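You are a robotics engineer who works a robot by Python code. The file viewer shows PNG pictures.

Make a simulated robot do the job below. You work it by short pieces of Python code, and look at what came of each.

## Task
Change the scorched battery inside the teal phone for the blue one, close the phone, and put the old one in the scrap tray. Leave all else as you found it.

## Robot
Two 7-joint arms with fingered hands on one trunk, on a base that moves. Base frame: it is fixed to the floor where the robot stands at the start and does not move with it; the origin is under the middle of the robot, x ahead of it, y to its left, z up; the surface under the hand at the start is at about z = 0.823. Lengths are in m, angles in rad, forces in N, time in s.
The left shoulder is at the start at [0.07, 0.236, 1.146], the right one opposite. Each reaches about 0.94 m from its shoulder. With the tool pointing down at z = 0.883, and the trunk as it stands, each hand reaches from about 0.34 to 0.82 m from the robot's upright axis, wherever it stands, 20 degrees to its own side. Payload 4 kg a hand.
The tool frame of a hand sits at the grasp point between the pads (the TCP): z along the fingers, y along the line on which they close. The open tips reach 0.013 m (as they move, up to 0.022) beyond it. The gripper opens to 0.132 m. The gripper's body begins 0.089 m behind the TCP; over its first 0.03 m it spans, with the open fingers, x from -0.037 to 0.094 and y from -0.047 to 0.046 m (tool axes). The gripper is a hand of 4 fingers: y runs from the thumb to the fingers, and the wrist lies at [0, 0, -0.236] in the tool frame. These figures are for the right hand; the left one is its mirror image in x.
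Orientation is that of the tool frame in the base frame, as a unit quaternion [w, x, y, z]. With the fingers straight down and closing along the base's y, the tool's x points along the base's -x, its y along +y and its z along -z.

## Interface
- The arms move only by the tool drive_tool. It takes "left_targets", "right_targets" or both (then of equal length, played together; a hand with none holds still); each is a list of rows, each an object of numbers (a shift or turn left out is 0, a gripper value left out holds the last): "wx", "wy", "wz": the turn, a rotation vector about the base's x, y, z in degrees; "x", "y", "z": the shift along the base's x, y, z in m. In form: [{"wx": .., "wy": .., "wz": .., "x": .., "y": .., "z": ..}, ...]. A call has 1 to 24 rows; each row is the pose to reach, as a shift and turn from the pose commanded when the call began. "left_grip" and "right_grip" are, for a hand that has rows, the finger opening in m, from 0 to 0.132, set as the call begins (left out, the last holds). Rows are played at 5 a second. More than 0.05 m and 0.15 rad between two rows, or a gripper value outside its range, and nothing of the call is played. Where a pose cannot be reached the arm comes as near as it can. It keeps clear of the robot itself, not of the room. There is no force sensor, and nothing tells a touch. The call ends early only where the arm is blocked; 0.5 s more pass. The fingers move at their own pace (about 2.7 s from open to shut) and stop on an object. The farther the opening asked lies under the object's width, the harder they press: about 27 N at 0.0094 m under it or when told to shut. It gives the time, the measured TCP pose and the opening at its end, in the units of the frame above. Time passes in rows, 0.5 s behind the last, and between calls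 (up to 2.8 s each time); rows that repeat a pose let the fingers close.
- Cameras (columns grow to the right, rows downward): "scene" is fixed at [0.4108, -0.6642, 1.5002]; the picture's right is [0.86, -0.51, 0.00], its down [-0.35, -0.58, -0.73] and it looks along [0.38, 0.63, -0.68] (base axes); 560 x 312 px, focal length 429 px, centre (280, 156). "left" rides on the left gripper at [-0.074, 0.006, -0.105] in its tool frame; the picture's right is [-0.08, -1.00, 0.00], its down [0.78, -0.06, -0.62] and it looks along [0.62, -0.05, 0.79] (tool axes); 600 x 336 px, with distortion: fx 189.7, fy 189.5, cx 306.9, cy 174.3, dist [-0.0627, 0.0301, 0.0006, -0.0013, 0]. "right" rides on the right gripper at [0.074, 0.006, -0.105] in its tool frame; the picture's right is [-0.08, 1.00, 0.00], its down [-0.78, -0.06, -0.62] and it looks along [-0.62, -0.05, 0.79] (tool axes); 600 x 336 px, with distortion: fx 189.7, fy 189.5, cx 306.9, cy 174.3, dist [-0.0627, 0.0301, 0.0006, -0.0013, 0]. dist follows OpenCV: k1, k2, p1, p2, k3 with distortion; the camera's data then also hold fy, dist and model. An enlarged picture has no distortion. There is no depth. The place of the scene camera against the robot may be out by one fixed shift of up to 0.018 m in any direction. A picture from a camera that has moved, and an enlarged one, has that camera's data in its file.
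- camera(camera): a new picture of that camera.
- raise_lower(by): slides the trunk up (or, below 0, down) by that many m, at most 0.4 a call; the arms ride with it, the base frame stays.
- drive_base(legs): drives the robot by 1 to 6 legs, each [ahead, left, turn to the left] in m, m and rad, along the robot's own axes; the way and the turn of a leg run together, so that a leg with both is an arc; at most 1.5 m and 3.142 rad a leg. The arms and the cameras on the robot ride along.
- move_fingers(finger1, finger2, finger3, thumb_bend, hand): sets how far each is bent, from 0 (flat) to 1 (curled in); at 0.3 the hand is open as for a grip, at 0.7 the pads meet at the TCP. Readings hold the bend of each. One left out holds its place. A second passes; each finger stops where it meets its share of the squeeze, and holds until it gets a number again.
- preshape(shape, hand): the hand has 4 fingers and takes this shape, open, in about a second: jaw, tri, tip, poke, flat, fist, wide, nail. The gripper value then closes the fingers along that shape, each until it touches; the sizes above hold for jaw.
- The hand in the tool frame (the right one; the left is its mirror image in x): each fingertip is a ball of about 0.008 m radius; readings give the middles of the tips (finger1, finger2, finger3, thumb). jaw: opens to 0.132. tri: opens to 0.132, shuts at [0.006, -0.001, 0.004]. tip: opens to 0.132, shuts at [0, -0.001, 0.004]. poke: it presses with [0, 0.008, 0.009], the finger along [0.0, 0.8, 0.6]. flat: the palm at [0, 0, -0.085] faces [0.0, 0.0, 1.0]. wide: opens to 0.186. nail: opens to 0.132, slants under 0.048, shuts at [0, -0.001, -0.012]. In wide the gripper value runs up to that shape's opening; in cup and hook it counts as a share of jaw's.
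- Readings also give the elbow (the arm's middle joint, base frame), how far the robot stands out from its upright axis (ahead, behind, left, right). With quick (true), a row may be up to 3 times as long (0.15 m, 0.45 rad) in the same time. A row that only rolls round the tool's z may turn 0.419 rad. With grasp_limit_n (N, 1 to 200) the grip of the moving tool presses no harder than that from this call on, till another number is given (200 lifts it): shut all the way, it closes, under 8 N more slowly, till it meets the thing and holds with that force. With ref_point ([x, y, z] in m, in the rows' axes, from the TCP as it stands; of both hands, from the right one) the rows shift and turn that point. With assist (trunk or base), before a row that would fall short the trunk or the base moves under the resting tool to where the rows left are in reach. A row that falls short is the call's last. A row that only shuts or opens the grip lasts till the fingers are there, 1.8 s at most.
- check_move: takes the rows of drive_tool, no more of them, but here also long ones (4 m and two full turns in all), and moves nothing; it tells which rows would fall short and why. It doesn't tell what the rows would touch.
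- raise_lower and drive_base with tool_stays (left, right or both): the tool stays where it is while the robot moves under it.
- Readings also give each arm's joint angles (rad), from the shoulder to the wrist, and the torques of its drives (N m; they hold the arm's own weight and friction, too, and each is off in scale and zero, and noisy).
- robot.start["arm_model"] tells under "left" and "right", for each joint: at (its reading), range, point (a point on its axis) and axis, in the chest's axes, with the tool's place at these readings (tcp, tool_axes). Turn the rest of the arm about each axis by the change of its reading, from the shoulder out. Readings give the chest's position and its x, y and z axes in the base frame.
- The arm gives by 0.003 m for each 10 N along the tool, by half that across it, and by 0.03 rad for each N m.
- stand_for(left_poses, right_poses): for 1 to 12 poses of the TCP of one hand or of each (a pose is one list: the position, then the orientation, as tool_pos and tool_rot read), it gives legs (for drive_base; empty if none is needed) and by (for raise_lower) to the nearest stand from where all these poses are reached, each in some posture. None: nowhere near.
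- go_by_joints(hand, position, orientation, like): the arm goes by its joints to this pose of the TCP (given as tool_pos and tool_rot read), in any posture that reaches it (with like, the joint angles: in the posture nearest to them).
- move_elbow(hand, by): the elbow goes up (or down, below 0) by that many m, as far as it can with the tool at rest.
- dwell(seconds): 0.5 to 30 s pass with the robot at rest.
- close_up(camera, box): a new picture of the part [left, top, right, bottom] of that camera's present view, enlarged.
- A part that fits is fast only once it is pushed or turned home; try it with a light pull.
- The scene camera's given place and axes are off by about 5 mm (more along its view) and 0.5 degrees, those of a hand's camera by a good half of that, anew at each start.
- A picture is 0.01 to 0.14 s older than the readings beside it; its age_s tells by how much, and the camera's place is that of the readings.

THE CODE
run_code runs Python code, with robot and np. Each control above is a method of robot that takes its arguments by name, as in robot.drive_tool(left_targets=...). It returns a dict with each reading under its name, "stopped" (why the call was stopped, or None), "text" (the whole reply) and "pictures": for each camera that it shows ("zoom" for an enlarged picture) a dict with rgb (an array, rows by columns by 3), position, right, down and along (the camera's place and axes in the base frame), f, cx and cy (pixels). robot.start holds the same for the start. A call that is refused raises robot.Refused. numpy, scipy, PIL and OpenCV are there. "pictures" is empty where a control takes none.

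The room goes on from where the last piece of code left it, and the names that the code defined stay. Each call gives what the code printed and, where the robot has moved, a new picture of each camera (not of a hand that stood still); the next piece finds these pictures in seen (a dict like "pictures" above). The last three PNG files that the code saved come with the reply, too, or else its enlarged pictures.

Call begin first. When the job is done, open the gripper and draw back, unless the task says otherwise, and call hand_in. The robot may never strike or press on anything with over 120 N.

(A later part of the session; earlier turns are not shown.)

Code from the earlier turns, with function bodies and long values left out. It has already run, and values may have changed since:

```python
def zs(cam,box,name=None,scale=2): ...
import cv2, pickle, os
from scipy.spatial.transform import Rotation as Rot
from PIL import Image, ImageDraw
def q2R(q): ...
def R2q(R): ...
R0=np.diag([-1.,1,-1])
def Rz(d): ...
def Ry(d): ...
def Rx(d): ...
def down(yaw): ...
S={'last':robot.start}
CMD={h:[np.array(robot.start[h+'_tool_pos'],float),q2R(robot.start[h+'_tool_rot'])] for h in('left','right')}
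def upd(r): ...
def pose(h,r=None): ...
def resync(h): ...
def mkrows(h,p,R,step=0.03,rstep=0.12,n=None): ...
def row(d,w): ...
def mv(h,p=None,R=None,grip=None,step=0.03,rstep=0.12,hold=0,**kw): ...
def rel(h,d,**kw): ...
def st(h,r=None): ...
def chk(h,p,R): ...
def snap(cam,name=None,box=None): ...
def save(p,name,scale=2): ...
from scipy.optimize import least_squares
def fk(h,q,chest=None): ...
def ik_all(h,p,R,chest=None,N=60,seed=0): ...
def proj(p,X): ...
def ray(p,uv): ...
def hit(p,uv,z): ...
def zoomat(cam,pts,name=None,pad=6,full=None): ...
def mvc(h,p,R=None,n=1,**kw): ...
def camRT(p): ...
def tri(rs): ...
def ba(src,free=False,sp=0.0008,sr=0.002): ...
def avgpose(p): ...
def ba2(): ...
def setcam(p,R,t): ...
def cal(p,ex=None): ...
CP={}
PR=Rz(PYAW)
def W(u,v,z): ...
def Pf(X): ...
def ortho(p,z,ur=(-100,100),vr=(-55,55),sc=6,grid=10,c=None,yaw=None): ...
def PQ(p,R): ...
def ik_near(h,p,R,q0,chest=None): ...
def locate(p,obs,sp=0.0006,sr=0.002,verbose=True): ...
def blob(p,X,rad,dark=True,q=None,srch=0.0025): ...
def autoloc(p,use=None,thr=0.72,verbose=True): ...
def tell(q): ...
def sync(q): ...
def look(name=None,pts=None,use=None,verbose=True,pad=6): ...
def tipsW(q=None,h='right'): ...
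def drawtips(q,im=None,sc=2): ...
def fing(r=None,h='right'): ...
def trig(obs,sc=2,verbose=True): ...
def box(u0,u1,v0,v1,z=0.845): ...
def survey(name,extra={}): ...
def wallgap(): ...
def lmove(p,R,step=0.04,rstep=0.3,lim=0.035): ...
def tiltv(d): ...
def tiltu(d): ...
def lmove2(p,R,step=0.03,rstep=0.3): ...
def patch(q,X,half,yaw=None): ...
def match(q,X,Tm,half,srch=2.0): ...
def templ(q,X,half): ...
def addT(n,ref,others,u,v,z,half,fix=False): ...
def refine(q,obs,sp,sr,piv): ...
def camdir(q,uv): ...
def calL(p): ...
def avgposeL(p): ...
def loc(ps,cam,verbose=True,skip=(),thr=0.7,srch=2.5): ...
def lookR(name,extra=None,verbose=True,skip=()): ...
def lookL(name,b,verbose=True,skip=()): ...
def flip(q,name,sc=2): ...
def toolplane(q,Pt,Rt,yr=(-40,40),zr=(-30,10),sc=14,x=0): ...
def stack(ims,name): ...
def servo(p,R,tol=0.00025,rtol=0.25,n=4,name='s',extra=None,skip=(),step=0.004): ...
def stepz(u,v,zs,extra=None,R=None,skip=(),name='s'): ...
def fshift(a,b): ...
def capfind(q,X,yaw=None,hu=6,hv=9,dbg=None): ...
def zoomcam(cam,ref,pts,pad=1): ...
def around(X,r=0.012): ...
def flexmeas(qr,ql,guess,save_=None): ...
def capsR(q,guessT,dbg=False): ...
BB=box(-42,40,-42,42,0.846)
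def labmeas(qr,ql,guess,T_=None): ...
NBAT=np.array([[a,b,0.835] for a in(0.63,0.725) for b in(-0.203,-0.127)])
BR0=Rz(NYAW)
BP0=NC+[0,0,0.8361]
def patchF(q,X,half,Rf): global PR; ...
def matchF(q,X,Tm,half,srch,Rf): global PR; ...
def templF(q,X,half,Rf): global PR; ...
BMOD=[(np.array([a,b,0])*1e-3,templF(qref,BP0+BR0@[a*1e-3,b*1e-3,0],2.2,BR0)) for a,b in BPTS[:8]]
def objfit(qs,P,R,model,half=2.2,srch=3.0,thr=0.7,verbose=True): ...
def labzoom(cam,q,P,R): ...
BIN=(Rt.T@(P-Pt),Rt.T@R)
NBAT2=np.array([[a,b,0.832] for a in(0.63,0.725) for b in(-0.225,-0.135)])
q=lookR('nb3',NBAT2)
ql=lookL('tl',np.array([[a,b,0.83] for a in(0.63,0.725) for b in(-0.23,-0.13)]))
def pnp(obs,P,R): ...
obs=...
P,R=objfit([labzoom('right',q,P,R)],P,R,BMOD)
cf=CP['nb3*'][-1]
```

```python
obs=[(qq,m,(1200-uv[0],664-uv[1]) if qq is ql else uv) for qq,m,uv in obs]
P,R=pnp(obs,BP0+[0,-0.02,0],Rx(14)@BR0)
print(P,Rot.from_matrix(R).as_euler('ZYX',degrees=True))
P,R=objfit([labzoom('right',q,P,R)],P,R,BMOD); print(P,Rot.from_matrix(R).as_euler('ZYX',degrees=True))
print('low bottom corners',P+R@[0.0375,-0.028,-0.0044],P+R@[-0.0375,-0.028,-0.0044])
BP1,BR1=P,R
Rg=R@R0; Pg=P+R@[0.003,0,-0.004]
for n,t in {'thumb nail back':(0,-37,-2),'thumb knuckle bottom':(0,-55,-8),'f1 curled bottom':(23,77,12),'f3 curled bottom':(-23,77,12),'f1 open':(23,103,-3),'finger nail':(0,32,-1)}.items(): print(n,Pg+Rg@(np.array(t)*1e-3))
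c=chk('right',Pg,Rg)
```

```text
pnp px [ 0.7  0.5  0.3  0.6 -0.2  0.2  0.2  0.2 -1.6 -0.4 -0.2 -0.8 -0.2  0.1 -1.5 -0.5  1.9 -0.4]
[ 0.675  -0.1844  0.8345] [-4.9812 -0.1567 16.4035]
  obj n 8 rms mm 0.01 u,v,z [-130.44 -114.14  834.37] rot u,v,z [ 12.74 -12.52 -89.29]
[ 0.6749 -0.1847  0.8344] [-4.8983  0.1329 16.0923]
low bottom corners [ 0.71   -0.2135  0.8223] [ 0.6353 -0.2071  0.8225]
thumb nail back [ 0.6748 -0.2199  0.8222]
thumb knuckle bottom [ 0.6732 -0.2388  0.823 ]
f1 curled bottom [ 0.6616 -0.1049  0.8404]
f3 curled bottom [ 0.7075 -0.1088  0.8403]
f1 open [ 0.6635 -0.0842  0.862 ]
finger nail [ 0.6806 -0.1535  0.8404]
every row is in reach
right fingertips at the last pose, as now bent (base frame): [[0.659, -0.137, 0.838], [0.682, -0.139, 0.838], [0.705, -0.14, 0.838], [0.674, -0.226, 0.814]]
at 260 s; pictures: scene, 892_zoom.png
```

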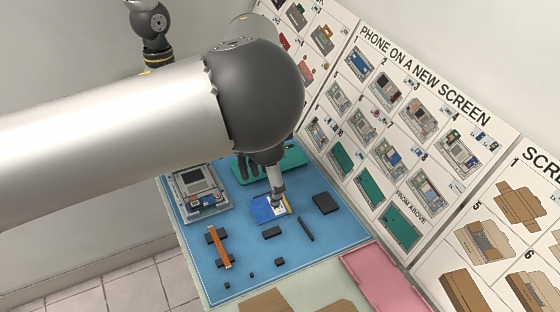

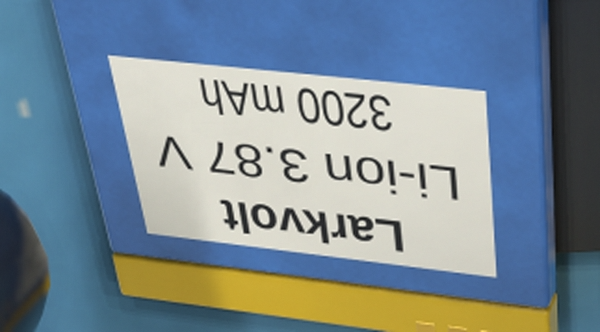

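```python
mv('right',CMD['right'][0]+[0,-0.01,0.01])
r=upd(robot.preshape(shape='nail',hand='right'))
r=mv('right',grip=0.056,hold=8); r=mv('right',grip=0.0508,hold=5); fing()
def batrel(verbose=True,guess=None):
    global BP1,BR1
    q=lookR('s',NBAT2,verbose=False); Pt,Rt=q['true']
    P,R=objfit([labzoom('right',q,BP1,BR1)],BP1,BR1,BMOD,verbose=False)
    pin=Rt.T@(P-Pt); rin=Rot.from_matrix(Rt.T@R@R0).as_rotvec(degrees=True)
    if verbose: print('  battery in tool mm',np.round(pin*1e3,2),'deg',np.round(rin,2),'world',P,np.round(Rot.from_matrix(R).as_euler('ZYX',degrees=True),1))
    return q,P,R,pin
def aim(P,R,t): 
    Rg=R@R0; return P-Rg@(np.array(t)*1e-3),Rg
q=lookR('s',NBAT2); sync(q)
p,Rg=aim(BP1,BR1,(9,0,25)); mv('right',p,Rg,step=0.008,rstep=0.06,hold=2)
q,P,R,pin=batrel(); sync(q)
p,Rg=aim(P,R,(9,0,5)); mv('right',p,Rg,step=0.005,hold=2)
q,P,R,pin=batrel(); save(q,'a.png'); st('right')
ql=lookL('tl',np.array([[a,b,0.835] for a in(0.63,0.725) for b in(-0.25,-0.13)])); flip(ql,'b.png')
```

```text
gap 0.0509 bend [0.04, 0.57, 0.0, 0.42] tips [[22.9, 98.8, -8.9], [0.2, 34.2, -8.9], [-23.3, 103.1, -12.9], [0.2, -35.6, -10.3]]
right marks 2 dx [-0.3 -0.1 -0.1 -0.  -0.1  0.8] err max 0.01 med 0.01 []
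true tool: u,v,z [-120.5847 -113.4293    0.8885] rot about u,v,z [ -0.09   0.48 -89.02]
  battery in tool mm [ 9.19 -0.47 24.77] deg [ 0.21 -0.24  0.12] world [ 0.6748 -0.1846  0.8347] [-4.8  0.1 16.1]
  battery in tool mm [9.24 0.97 5.22] deg [-0.08 -0.12  0.17] world [ 0.6749 -0.1848  0.8347] [-5.1 -0.2 16.2]
right t 270.3 pos [ 0.6847 -0.1888  0.8402] err mm [ 1.  -2.1  0.7] rot err [-0.01 -0.25 -0.06] gap 0.0509 q [1.649, 0.586, -1.958, 1.665, -0.962, 0.14, 1.176] tq [14.04, 1.32, 10.04, 0.2, 0.69, -0.15, -0.02]
left marks 8 dx [-0.5 -1.5  0.9 -1.6 -1.9 -3.1] err max 0.08 med 0.02 []
at 270 s; pictures: scene, right, a.png, b.png
```

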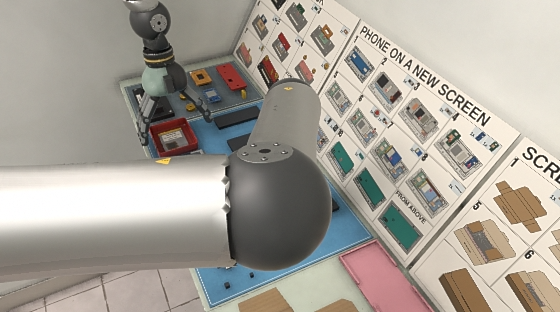

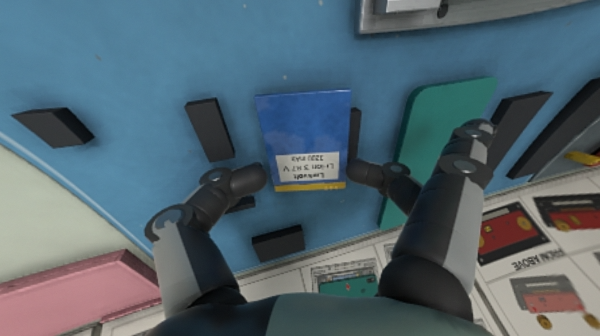

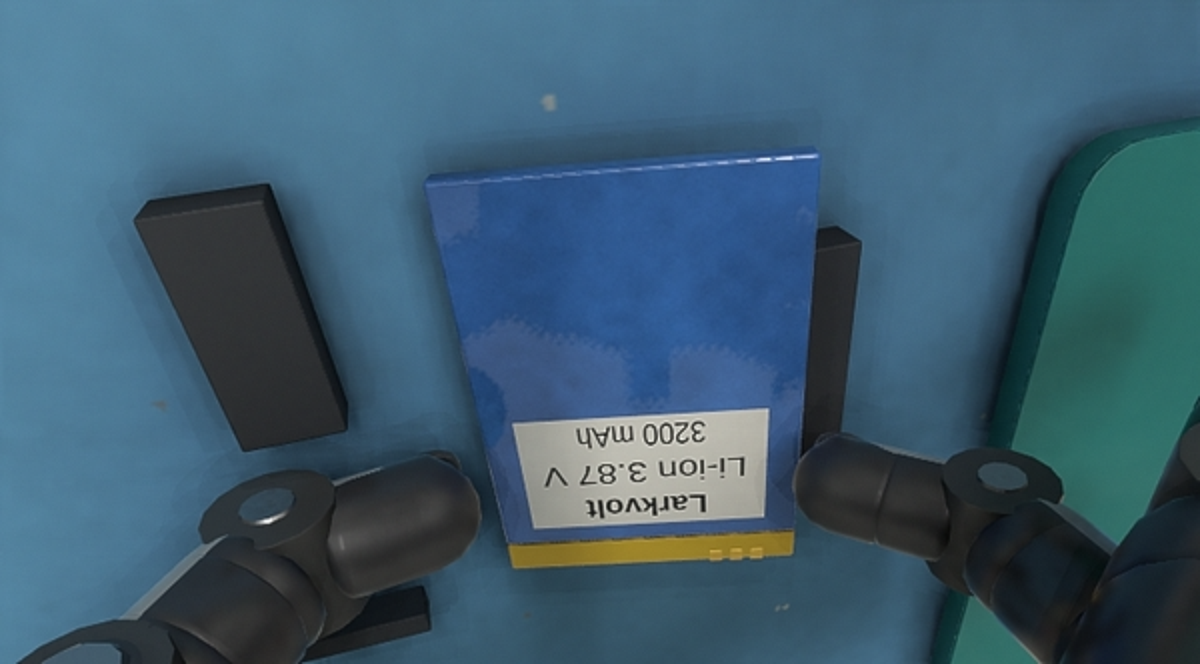

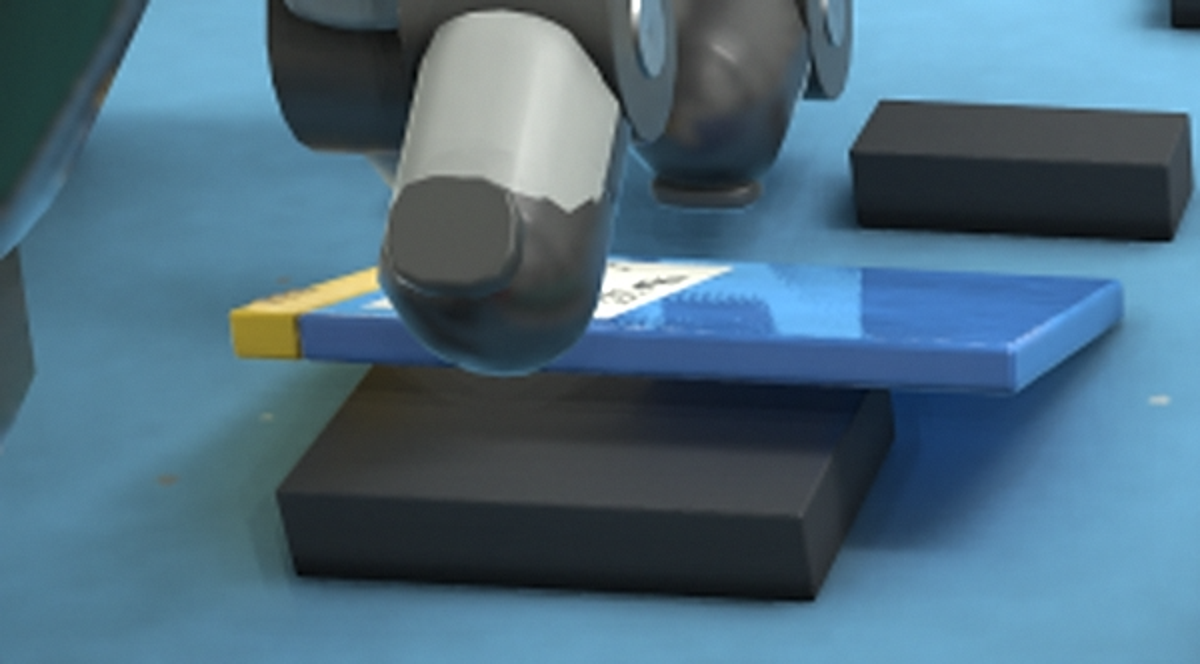

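```python
def tmove(d,**kw): return rel('right',CMD['right'][1]@(np.array(d,float)*1e-3),**kw)
for tz,dz in[(2,3.2),(0,2),(-1.5,1.5),(-2.7,1.2),(-3.7,1.0),(-4.6,0.9)]:
    e=pin*1e3-[9,-0.1,0]
    tmove([0.5*e[0],0.6*e[1],dz],step=0.002,hold=1)
    q,P,R,pin=batrel(); print('    aim',tz,S['last']['right_joint torques'],S['last']['right_finger_gap'])
save(q,'a.png')
ql=lookL('tl',np.array([[a,b,0.835] for a in(0.63,0.725) for b in(-0.25,-0.13)])); flip(ql,'b.png')
```

```text
battery in tool mm [9.04 0.09 2.81] deg [-0.15  0.18  0.14] world [ 0.6747 -0.1848  0.8349] [-5.   0.1 16.2]
    aim 2 [13.34, 0.44, 9.05, 0.22, 0.69, 0.1, -0.02] 0.0509
  battery in tool mm [ 9.27 -0.5  -0.23] deg [-0.19  0.15  0.11] world [ 0.6748 -0.1847  0.8347] [-4.9  0.1 16.3]
    aim 0 [13.82, 0.22, 9.09, -0.09, 0.68, 0.03, -0.01] 0.0509
  battery in tool mm [ 9.36 -0.96 -1.74] deg [-0.15  0.2   0.16] world [ 0.6747 -0.1849  0.8352] [-5.   0.1 16.3]
    aim -1.5 [13.99, 1.2, 9.04, 1.17, 0.74, -0.19, 0.04] 0.0509
  battery in tool mm [ 9.11 -0.56 -1.93] deg [-0.22  0.32  0.1 ] world [ 0.6747 -0.1848  0.8347] [-4.8  0.2 16.3]
    aim -2.7 [13.64, 1.97, 9.53, 0.45, 0.77, -0.12, 0.14] 0.0509
  battery in tool mm [ 8.75 -0.34 -3.29] deg [-0.18  0.23  0.15] world [ 0.6749 -0.1847  0.8342] [-5.   0.1 16.3]
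    aim -3.7 [13.08, 1.67, 8.6, 0.43, 0.65, 0.02, 0.04] 0.0509
  battery in tool mm [ 8.68 -0.58 -3.54] deg [-0.11  0.31  0.17] world [ 0.6748 -0.185   0.8341] [-4.9  0.2 16.1]
    aim -4.6 [12.45, -1.18, 8.82, -0.4, 0.74, -0.01, 0.02] 0.0508
left marks 8 dx [-0.6 -1.4  0.9 -2.2 -1.8 -2.9] err max 0.09 med 0.04 []
at 275 s; pictures: scene, right, a.png, b.png
```

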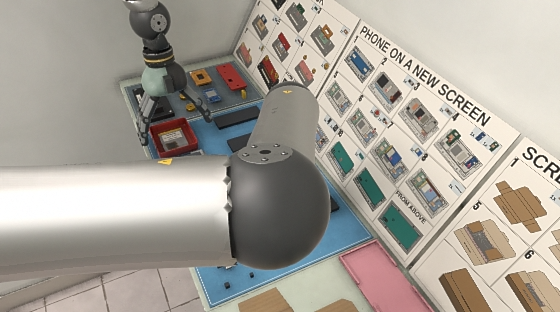

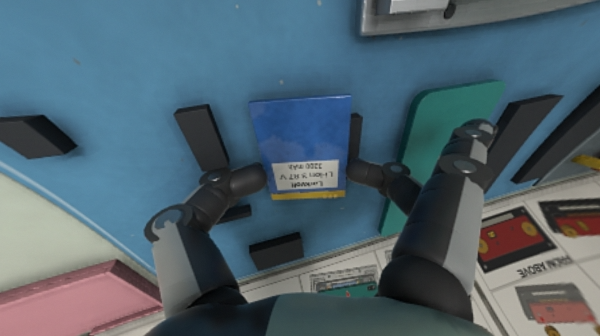

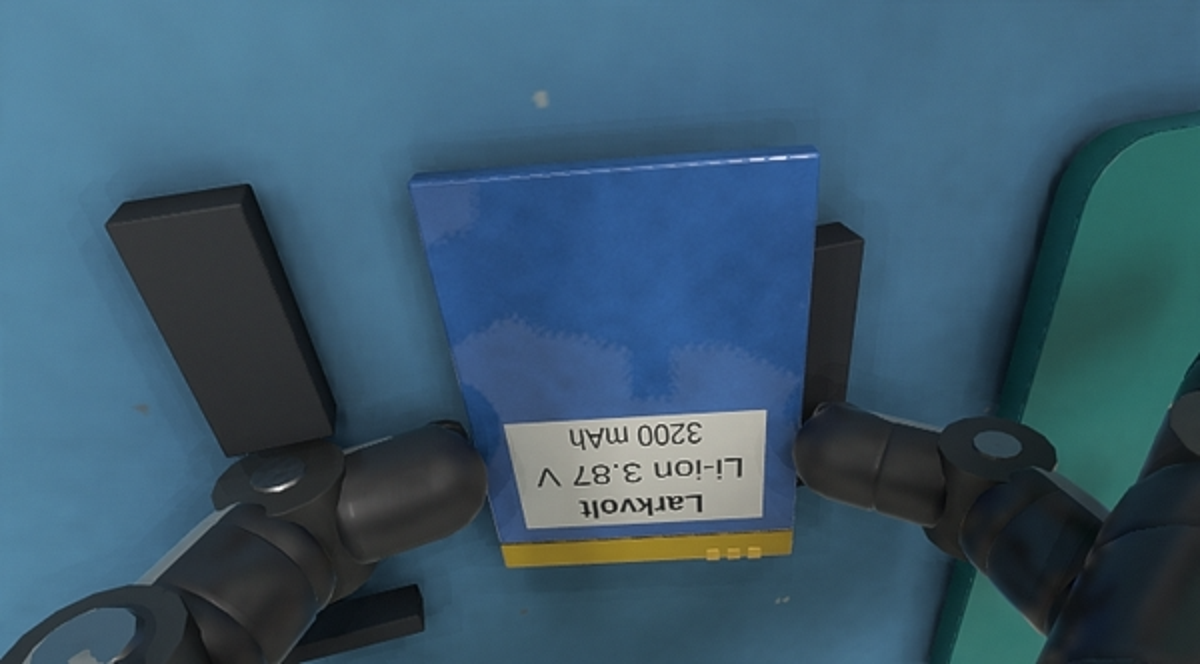

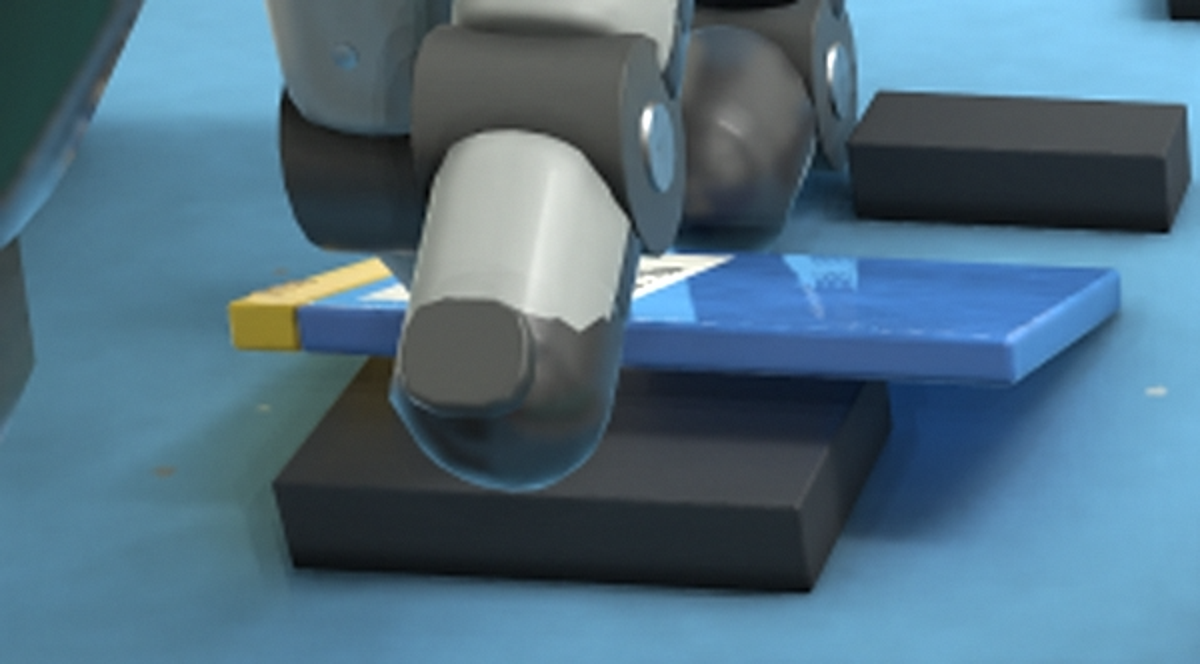

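```python
tmove([0,0,0.8],hold=0)
r=mv('right',grip=0.04,hold=8,grasp_limit_n=10); fing()
q,P,R,pin=batrel(); print(S['last']['right_joint torques'])
for i in range(3):
    rel('right',[0,0,0.0015],hold=1); BP1=P+[0,0,0.0005*i]; BR1=R
    q,P,R,pin=batrel(); print(S['last']['right_finger_gap'],S['last']['right_joint torques'])
save(q,'a.png')
ql=lookL('tl',np.array([[a,b,0.835] for a in(0.63,0.725) for b in(-0.25,-0.13)])); flip(ql,'b.png')
```

```text
gap 0.0493 bend [0.13, 0.59, 0.11, 0.42] tips [[23.0, 91.1, -3.6], [-0.2, 32.2, -10.4], [-23.0, 93.2, -4.4], [0.6, -34.1, -11.7]]
  battery in tool mm [ 8.94 -0.53 -4.38] deg [0.13 0.3  0.18] world [ 0.675  -0.185   0.8339] [-4.9  0.1 15.9]
[12.0, -0.33, 7.3, 0.67, 0.79, -0.06, 0.05]
  battery in tool mm [ 8.89 -0.34 -4.07] deg [0.19 0.15 0.21] world [ 0.6748 -0.1851  0.834 ] [-5.   0.1 15.8]
0.0494 [12.87, 0.47, 8.91, 0.61, 0.55, 0.0, 0.0]
  battery in tool mm [ 8.92  0.02 -3.51] deg [ 0.99 -0.37  0.13] world [ 0.6744 -0.1839  0.8345] [-5.  -0.4 15. ]
0.0504 [14.11, 0.88, 8.87, 0.09, 0.68, -0.04, 0.07]
  battery in tool mm [ 8.88  0.07 -3.19] deg [ 1.24 -0.32  0.1 ] world [ 0.6743 -0.1846  0.8368] [-5.  -0.4 14.8]
0.0502 [14.01, 1.31, 8.94, 0.43, 0.72, 0.01, -0.07]
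left marks 8 dx [-0.6 -1.3  1.  -1.6 -2.6 -2.5] err max 0.08 med 0.03 []
at 279 s; pictures: scene, a.png, b.png
```

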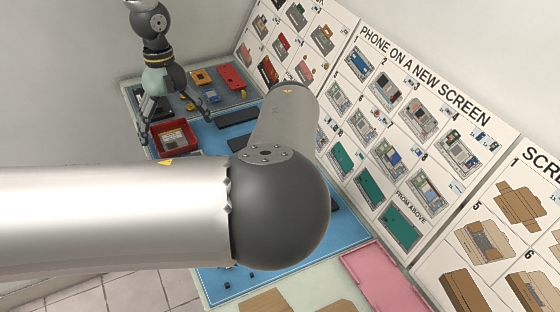

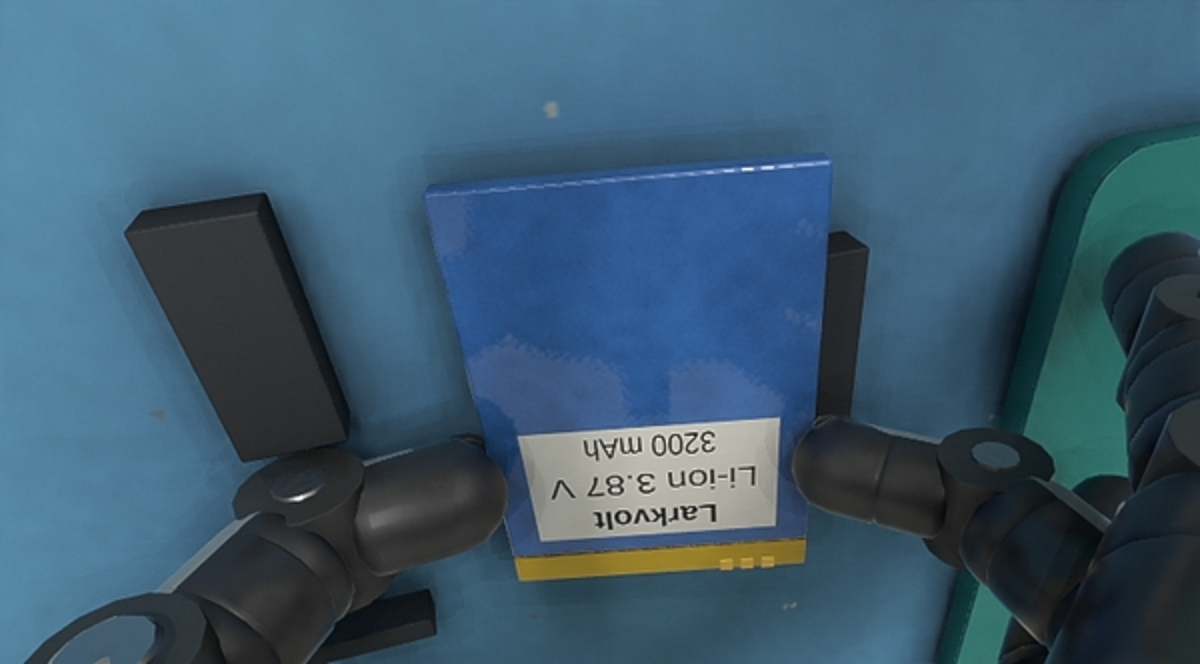

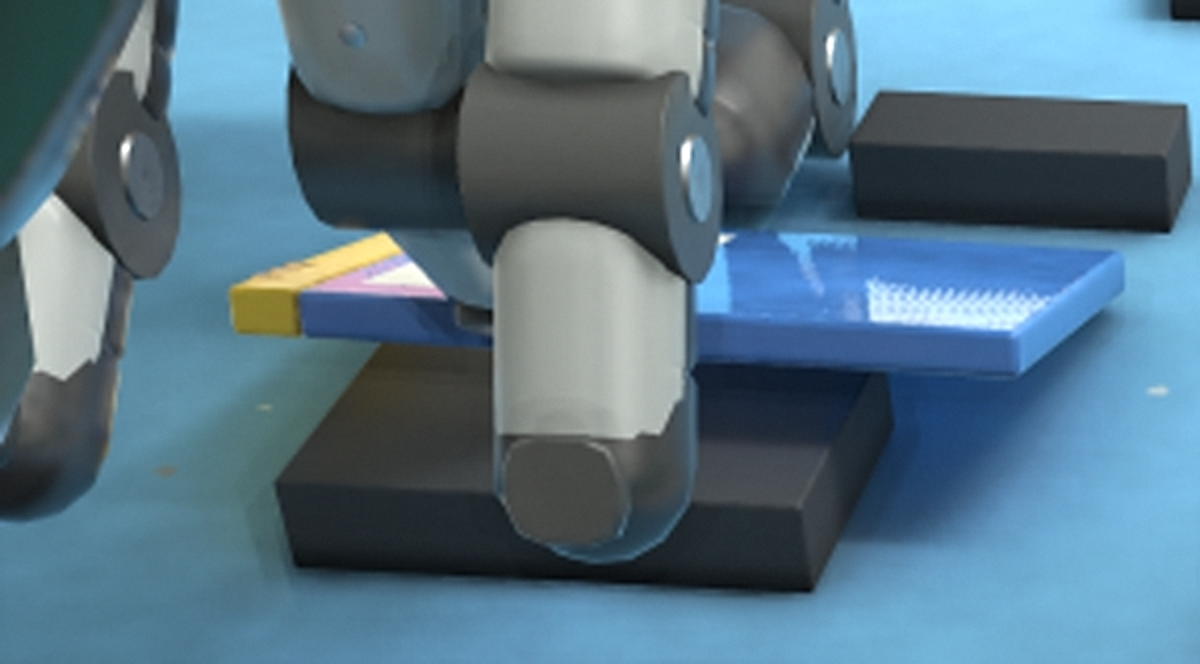

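```python
def inhand(verbose=True,ql=None,zb=None):
    global BIN
    q=lookR('s',zb,verbose=False); Pt,Rt=q['true']; P,R=Pt+Rt@BIN[0],Rt@BIN[1]
    qs=[labzoom('right',q,P,R)]+([labzoom('left',ql,P,R)] if ql is not None else [])
    P,R=objfit(qs,P,R,BMOD,verbose=verbose); BIN=(Rt.T@(P-Pt),Rt.T@R)
    if verbose: print('  in tool',np.round(BIN[0]*1e3,2),np.round(Rot.from_matrix(BIN[1]@R0).as_rotvec(degrees=True),2),'gap',S['last']['right_finger_gap'])
    return q,P,R
Pt,Rt=q['true']; BIN=(Rt.T@(P-Pt),Rt.T@R)
rel('right',[0,0,0.004],step=0.002,hold=1); q,P,R=inhand(zb=NBAT2)
upd(robot.dwell(seconds=3)); q,P,R=inhand(zb=NBAT2)
upd(robot.dwell(seconds=3)); q,P,R=inhand(zb=NBAT2); fing()
```

```text
obj n 8 rms mm 0.01 u,v,z [-130.   -113.75  841.  ] rot u,v,z [ 11.33 -12.04 -89.35]
  in tool [ 8.9   0.05 -3.24] [ 1.12 -0.4   0.12] gap 0.0502
  obj n 8 rms mm 0.01 u,v,z [-129.96 -113.83  840.91] rot u,v,z [ 11.33 -12.05 -89.35]
  in tool [ 8.89  0.05 -3.23] [ 1.11 -0.41  0.12] gap 0.0502
  obj n 8 rms mm 0.01 u,v,z [-129.97 -113.83  840.92] rot u,v,z [ 11.33 -12.04 -89.35]
  in tool [ 8.9   0.05 -3.24] [ 1.12 -0.4   0.12] gap 0.0502
gap 0.0502 bend [0.25, 0.59, 0.18, 0.42] tips [[23.5, 78.0, 3.8], [1.3, 32.0, -8.3], [-22.1, 84.1, 2.1], [0.5, -33.3, -11.4]]
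at 286 s; pictures: scene, right, 1001_zoom.png, 1002_zoom.png, 1004_zoom.png
```

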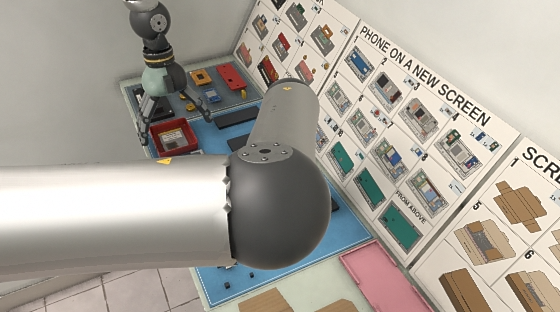

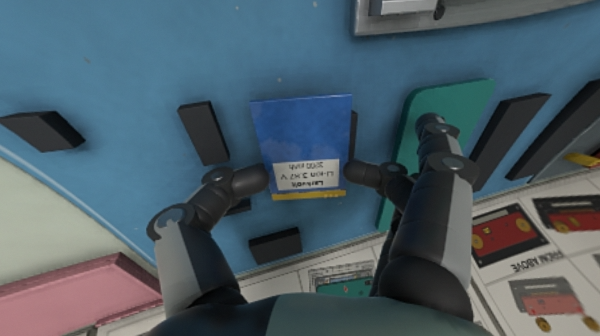

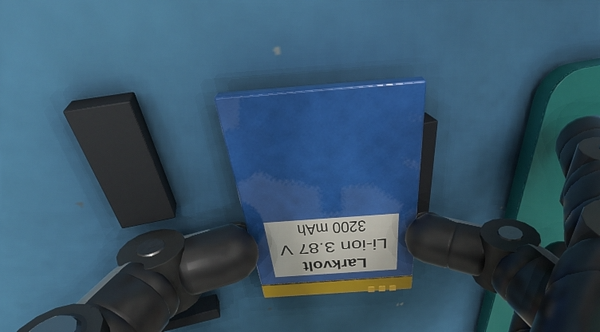

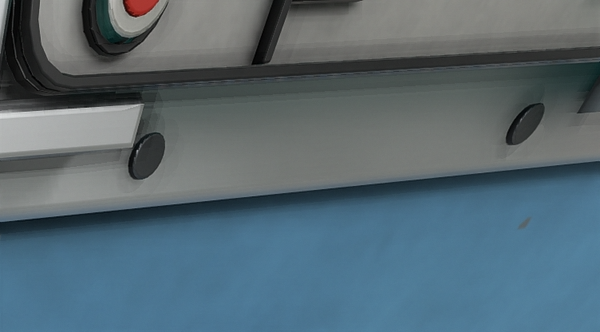

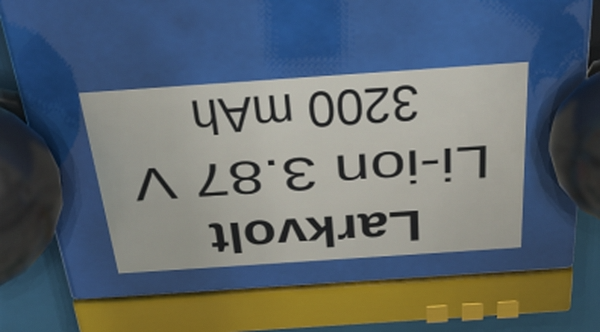

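```python
SP,SR=objfit([CP['i4M']],W(-1.5,0,0.8468),PR.copy(),BMOD)
SP2,SR2=objfit([CP['i3M'],CP['i4M']],W(-1.5,0,0.8468),PR.copy(),BMOD)
sync(q); rel('right',[0,0,0.035],step=0.005)
def toolfor(P,R,IN): Rt=R@IN[1].T; return P-Rt@IN[0],Rt
p,Rg=toolfor(np.array([0.665,-0.17,0.885]),Rz(-5),BIN); mv('right',p,Rg,step=0.008,rstep=0.06)
p,Rg=toolfor(W(-1.5,0,0.885),PR,BIN); mv('right',p,Rg,step=0.008,rstep=0.08,hold=2); st('right')
ql=lookL('tl',box(-45,45,-42,42,0.885)); q,P,R=inhand(ql=ql,zb=BB); sync(q)
p,Rg=toolfor(W(-1.5,0,0.856),PR,BIN); mv('right',p,Rg,step=0.004,hold=2)
ql=lookL('tl',box(-45,45,-42,42,0.855)); q,P,R=inhand(ql=ql,zb=BB)
def orthoF(q,P,R,xr,yr,sc=10,grid=5):
    U,V=np.meshgrid(np.arange(xr[0]*sc,xr[1]*sc)/sc+.5/sc,np.arange(yr[1]*sc,yr[0]*sc,-1)/sc-.5/sc)
    uv=(proj(q,P+(np.c_[U.ravel(),V.ravel(),0*U.ravel()]*1e-3)@R.T)-0.5).astype(np.float32).reshape(U.shape+(2,))
    im=Image.fromarray(cv2.remap(q['rgb'],uv[...,0],uv[...,1],cv2.INTER_CUBIC)); return im
def boxdraw(im,xr,yr,b,sc=10):
    d=ImageDraw.Draw(im); d.rectangle([(b[0]-xr[0])*sc,(yr[1]-b[3])*sc,(b[1]-xr[0])*sc,(yr[1]-b[2])*sc],outline=(255,0,0)); return im
zq=zoomcam('right',q,np.array([P+R@[a,b,0] for a in(-0.042,0.042) for b in(-0.032,0.032)]))
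boxdraw(orthoF(zq,P,R,(-42,42),(-32,32),13),(-42,42),(-32,32),(-37.5,37.5,-28,28),13).save('a.png'); flip(ql,'b.png')
```

```text
obj n 8 rms mm 0.01 u,v,z [ -1.79  -0.29 847.25] rot u,v,z [-0.05 -0.04  0.07]
  obj n 16 rms mm 0.04 u,v,z [ -1.6   -0.3  846.78] rot u,v,z [-0.04 -0.12  0.15]
right t 294.1 pos [ 0.5739 -0.0376  0.8814] err mm [ 0.8 -0.1 -0.3] rot err [ 0.35 -0.02 -0.01] gap 0.0502 q [1.871, 0.016, -2.023, 1.754, -1.079, 0.234, 0.241] tq [12.14, 3.76, 8.24, -1.5, 0.0, 0.01, -0.06]
left marks 8 dx [ -2.4  -0.3   2.6   4.7 -18.5  18.2] err max 0.38 med 0.17 ['sh3', 'g3']
  obj n 16 rms mm 0.12 u,v,z [ -1.29  -0.36 884.42] rot u,v,z [-0.06 -0.77 -0.08]
  in tool [ 9.04  0.02 -3.28] [ 1.45 -0.95  0.14] gap 0.0502
left marks 11 dx [-0.4 -1.3  0.8 -3.6 -1.4 -2.7] err max 0.14 med 0.05 []
  obj n 16 rms mm 0.04 u,v,z [ -0.62   0.21 856.88] rot u,v,z [ 0.05  0.27 -0.13]
  in tool [ 8.88  0.1  -3.07] [ 1.07 -0.68  0.12] gap 0.0502
at 296 s; pictures: scene, right, a.png, b.png
```

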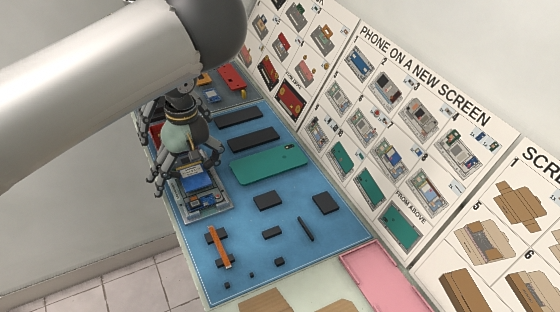

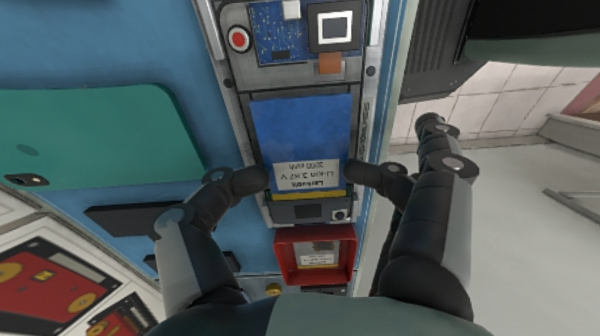

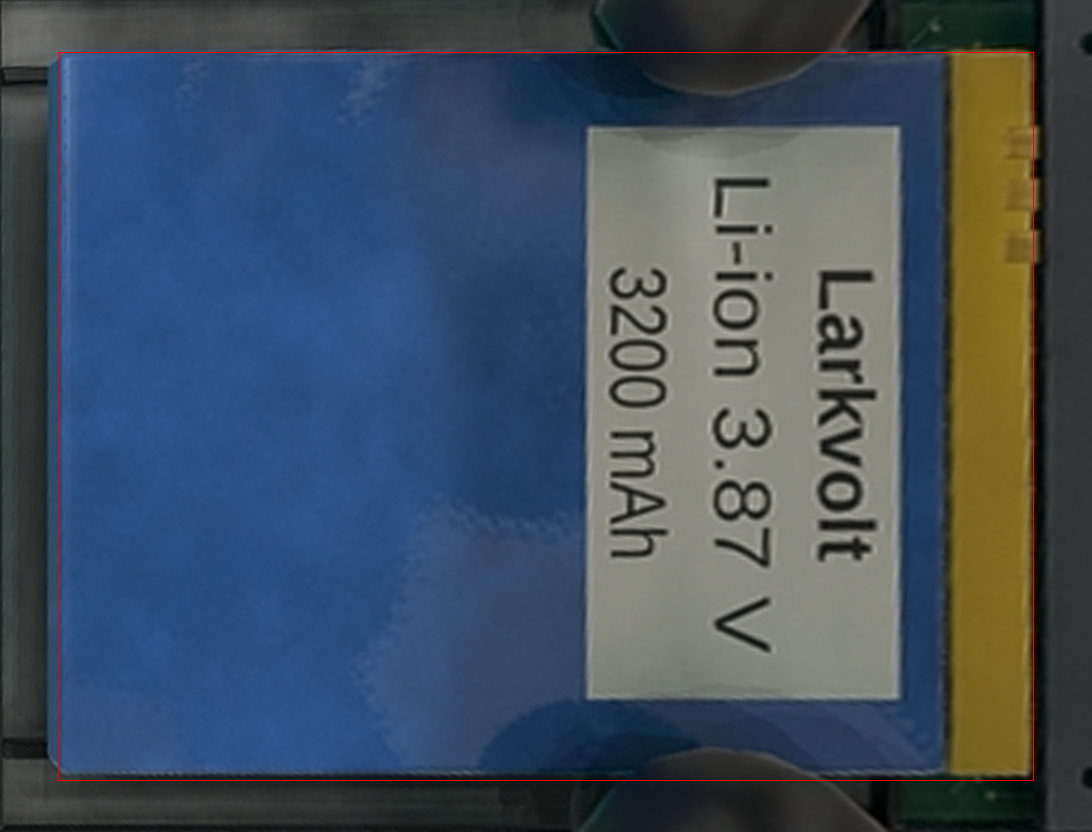

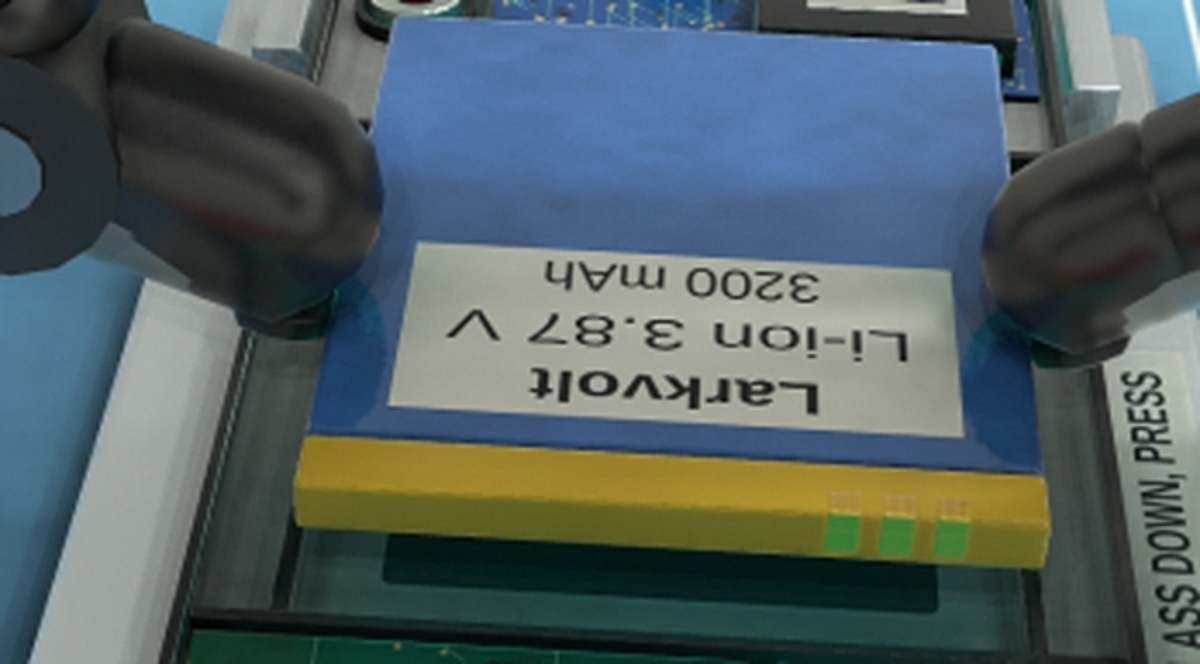

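```python
SEATP=W(-1.6,-0.3,0.84678); SEATR=Rz(0.12)@PR
def correct(P,R,Pd,Rd,g=0.6,gz=1.0,gr=0.7,**kw):
    "shift the command so that the held thing goes from (P,R) toward (Pd,Rd)"
    d=Pd-P; d[:2]*=g; d[2]*=gz; w=Rot.from_matrix(Rd@R.T).as_rotvec()*gr; Q=Rot.from_rotvec(w).as_matrix()
    pc,Rc=CMD['right']; Pt=pose('right')[0]
    return mv('right',pc+d+(Q-np.eye(3))@(Pt-P),Q@Rc,step=0.002,hold=1,**kw)
def berr(P,R,Pd,Rd):
    e=(P-Pd)@PR*1e3; er=PR.T@Rot.from_matrix(R@Rd.T).as_rotvec(degrees=True); print('  err mm',np.round(e,2),'deg',np.round(er,2),S['last']['right_joint torques'][:4]); return e,er
def bmeas():
    ql=lookL('tl',box(-45,45,-42,42,0.85),verbose=False); q,P,R=inhand(verbose=False,ql=ql,zb=BB); return q,ql,P,R
for i,h in enumerate([6,4,3,3,3,3,3]):
    correct(P,R,SEATP+[0,0,h*1e-3],SEATR)
    q,ql,P,R=bmeas(); e,er=berr(P,R,SEATP,SEATR)
    if i>=2 and np.abs(e[:2]).max()<0.25 and abs(er[2])<0.2 and np.abs(er[:2]).max()<0.5: break
flip(ql,'a.png'); save(q,'b.png')
```

```text
err mm [0.6  0.59 6.78] deg [ 0.09  0.33 -0.25] [12.77, 3.88, 8.11, 0.07]
  err mm [ 0.06 -0.81  3.07] deg [-0.01  0.02  0.13] [12.86, 4.33, 8.27, -0.35]
  err mm [-0.37 -0.15  3.01] deg [0.03 0.07 0.13] [13.37, 4.62, 8.56, -0.85]
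  err mm [-0.55  0.03  3.08] deg [0.04 0.01 0.12] [13.13, 3.52, 8.59, -1.31]
  err mm [-0.54  0.02  3.09] deg [0.06 0.05 0.14] [12.69, 3.86, 7.64, -1.21]
  err mm [ 0.77 -0.21  3.17] deg [ 0.11  0.11 -0.38] [12.94, 4.42, 8.16, 0.02]
  err mm [0.14 0.28 2.59] deg [-0.06 -0.21  0.03] [12.35, 3.67, 7.58, -1.16]
at 301 s; pictures: scene, right, a.png, b.png
```

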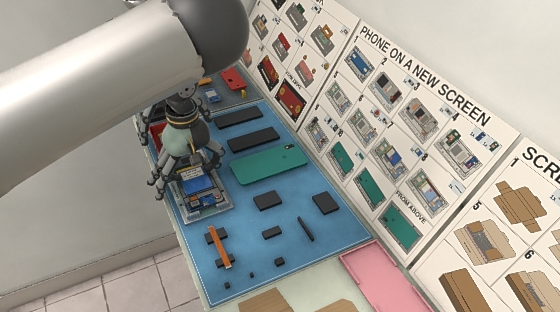

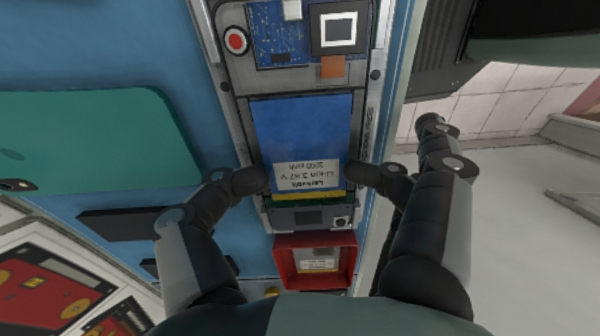

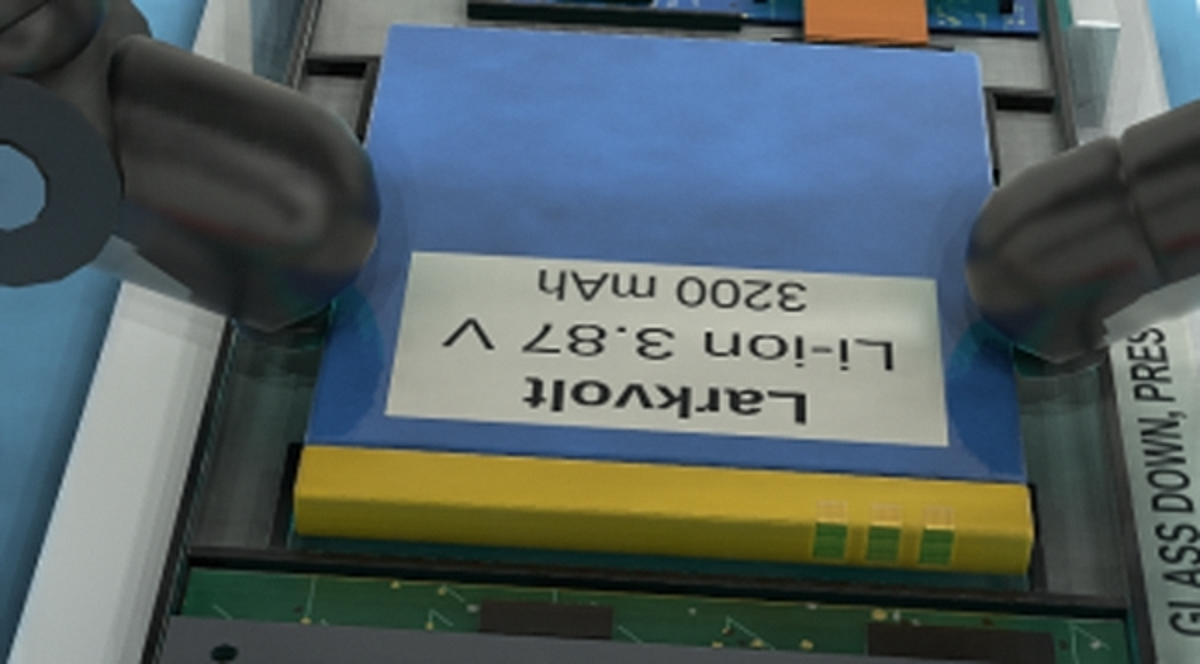

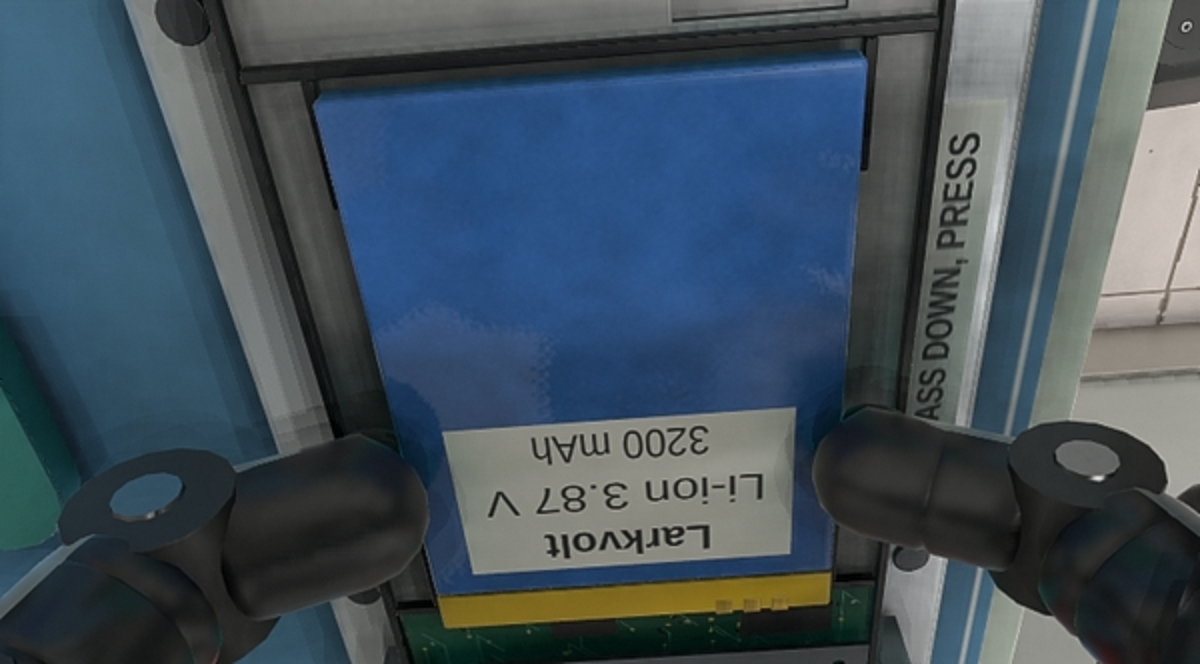

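```python
for h in [1.3,0.4,-0.3]:
    correct(P,R,SEATP+[0,0,h*1e-3],SEATR,g=0.4,gr=0.0)
    q,ql,P,R=bmeas(); e,er=berr(P,R,SEATP,SEATR); print('   in tool',np.round(BIN[0]*1e3,2),S['last']['right_finger_gap'])
    if e[2]>h+0.9: print('held up'); break
flip(ql,'a.png'); save(q,'b.png')
```

```text
err mm [-0.05 -0.11  1.63] deg [-0.07 -0.28  0.12] [11.91, 3.4, 8.18, -1.33]
   in tool [ 8.85  0.14 -3.08] 0.0502
  err mm [-0.48  0.   -0.06] deg [-0.01  0.    0.11] [12.46, 3.64, 7.51, -0.95]
   in tool [ 8.84  0.1  -3.14] 0.0504
  err mm [-0.48 -0.   -0.04] deg [0.03 0.02 0.11] [12.12, 3.23, 6.94, -1.25]
   in tool [ 8.83  0.09 -3.13] 0.0504
at 303 s; pictures: scene, a.png, b.png
```

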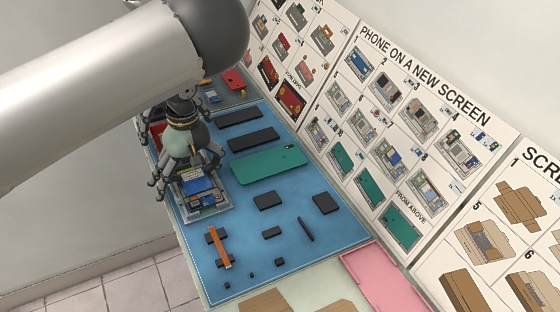

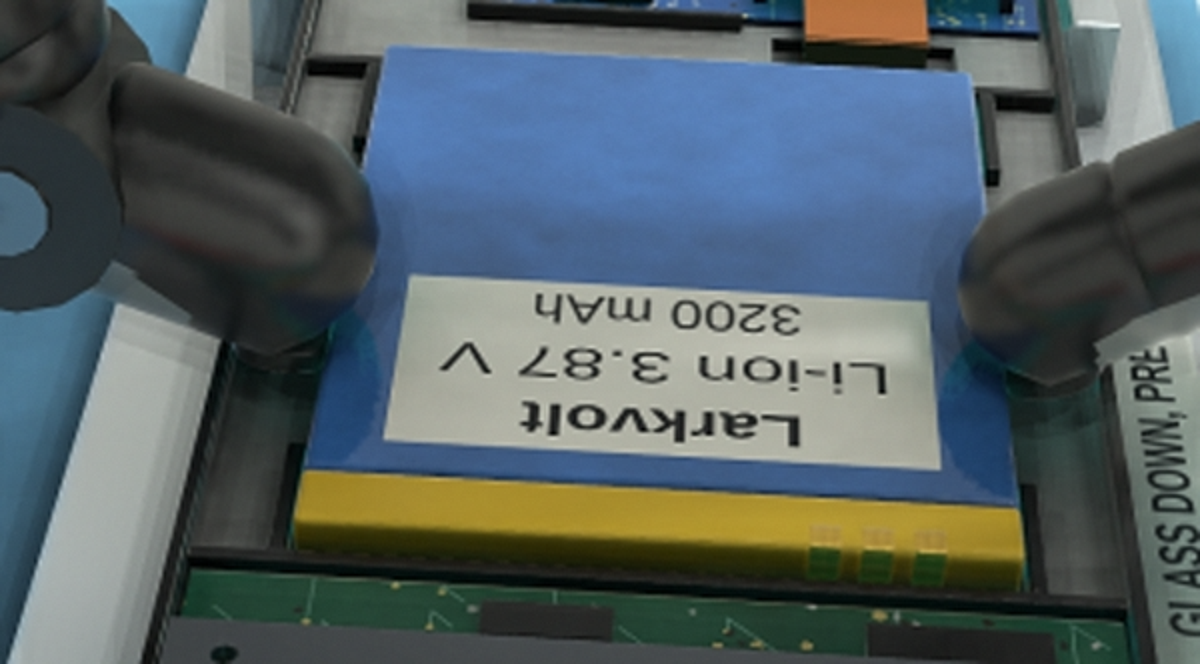

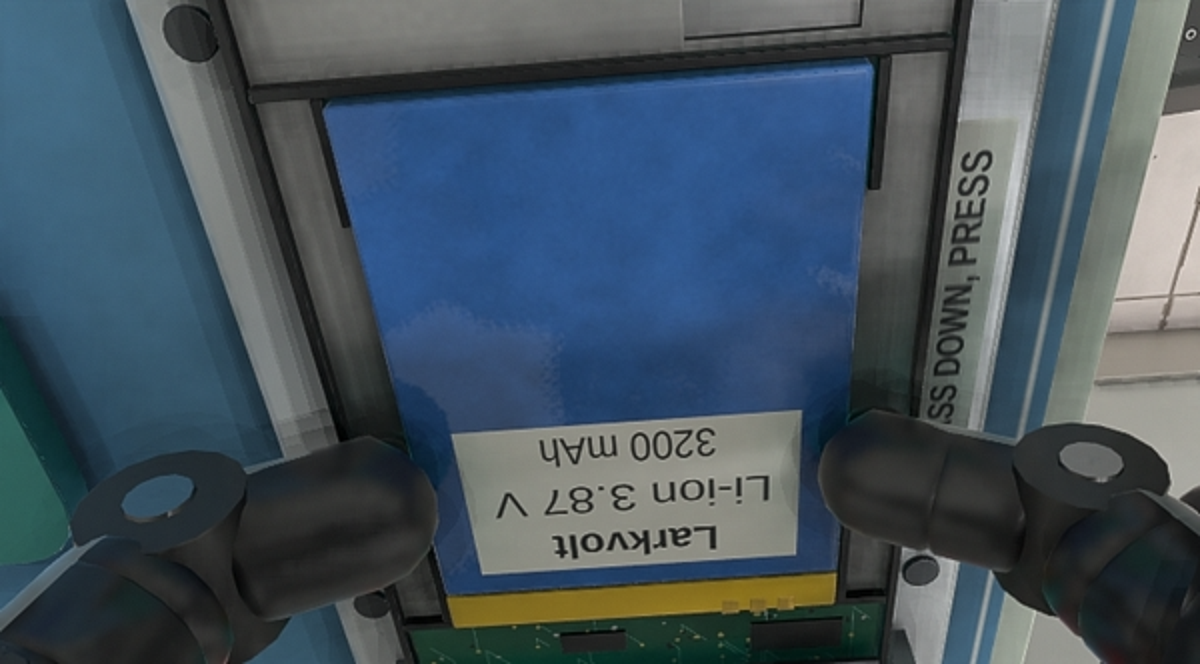

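```python
rel('right',PR@[0.0006,0,0.0001],hold=1); q,ql,P,R=bmeas(); e,er=berr(P,R,SEATP,SEATR)
def openrise(g,zs):
    rows=[row([0,0,z],[0,0,0]) for z in zs]
    r=upd(robot.drive_tool(right_targets=rows,right_grip=g)); CMD['right'][0]=CMD['right'][0]+[0,0,zs[-1]]; return r
openrise(0.0525,[0,0,0.0005,0.001,0.002,0.002,0.002]); fing()
rel('right',[0,0,0.008],step=0.002); rel('right',[0,0,0.02],step=0.005,hold=1)
def seatcheck():
    q=lookR('s',BB,verbose=False); ql=lookL('tl',box(-45,45,-42,42,0.85),verbose=False)
    P,R=objfit([labzoom('right',q,SEATP,SEATR),labzoom('left',ql,SEATP,SEATR)],SEATP,SEATR,BMOD); berr(P,R,SEATP,SEATR); return q,ql,P,R
q,ql,P,R=seatcheck(); save(q,'a.png')
```

```text
err mm [ 0.42 -0.11  0.05] deg [-0.02 -0.05  0.04] [12.17, 3.95, 8.48, -0.98]
gap 0.0524 bend [0.04, 0.57, 0.07, 0.42] tips [[22.6, 99.7, -10.4], [-0.2, 34.1, -6.7], [-23.4, 96.5, -6.5], [-0.9, -34.8, -9.3]]
  obj n 16 rms mm 0.04 u,v,z [ -1.17  -0.38 846.76] rot u,v,z [0.06 0.09 0.04]
  err mm [ 0.43 -0.08 -0.02] deg [ 0.06  0.09 -0.08] [12.37, 3.51, 7.7, -1.42]
at 308 s; pictures: scene, right, a.png
```

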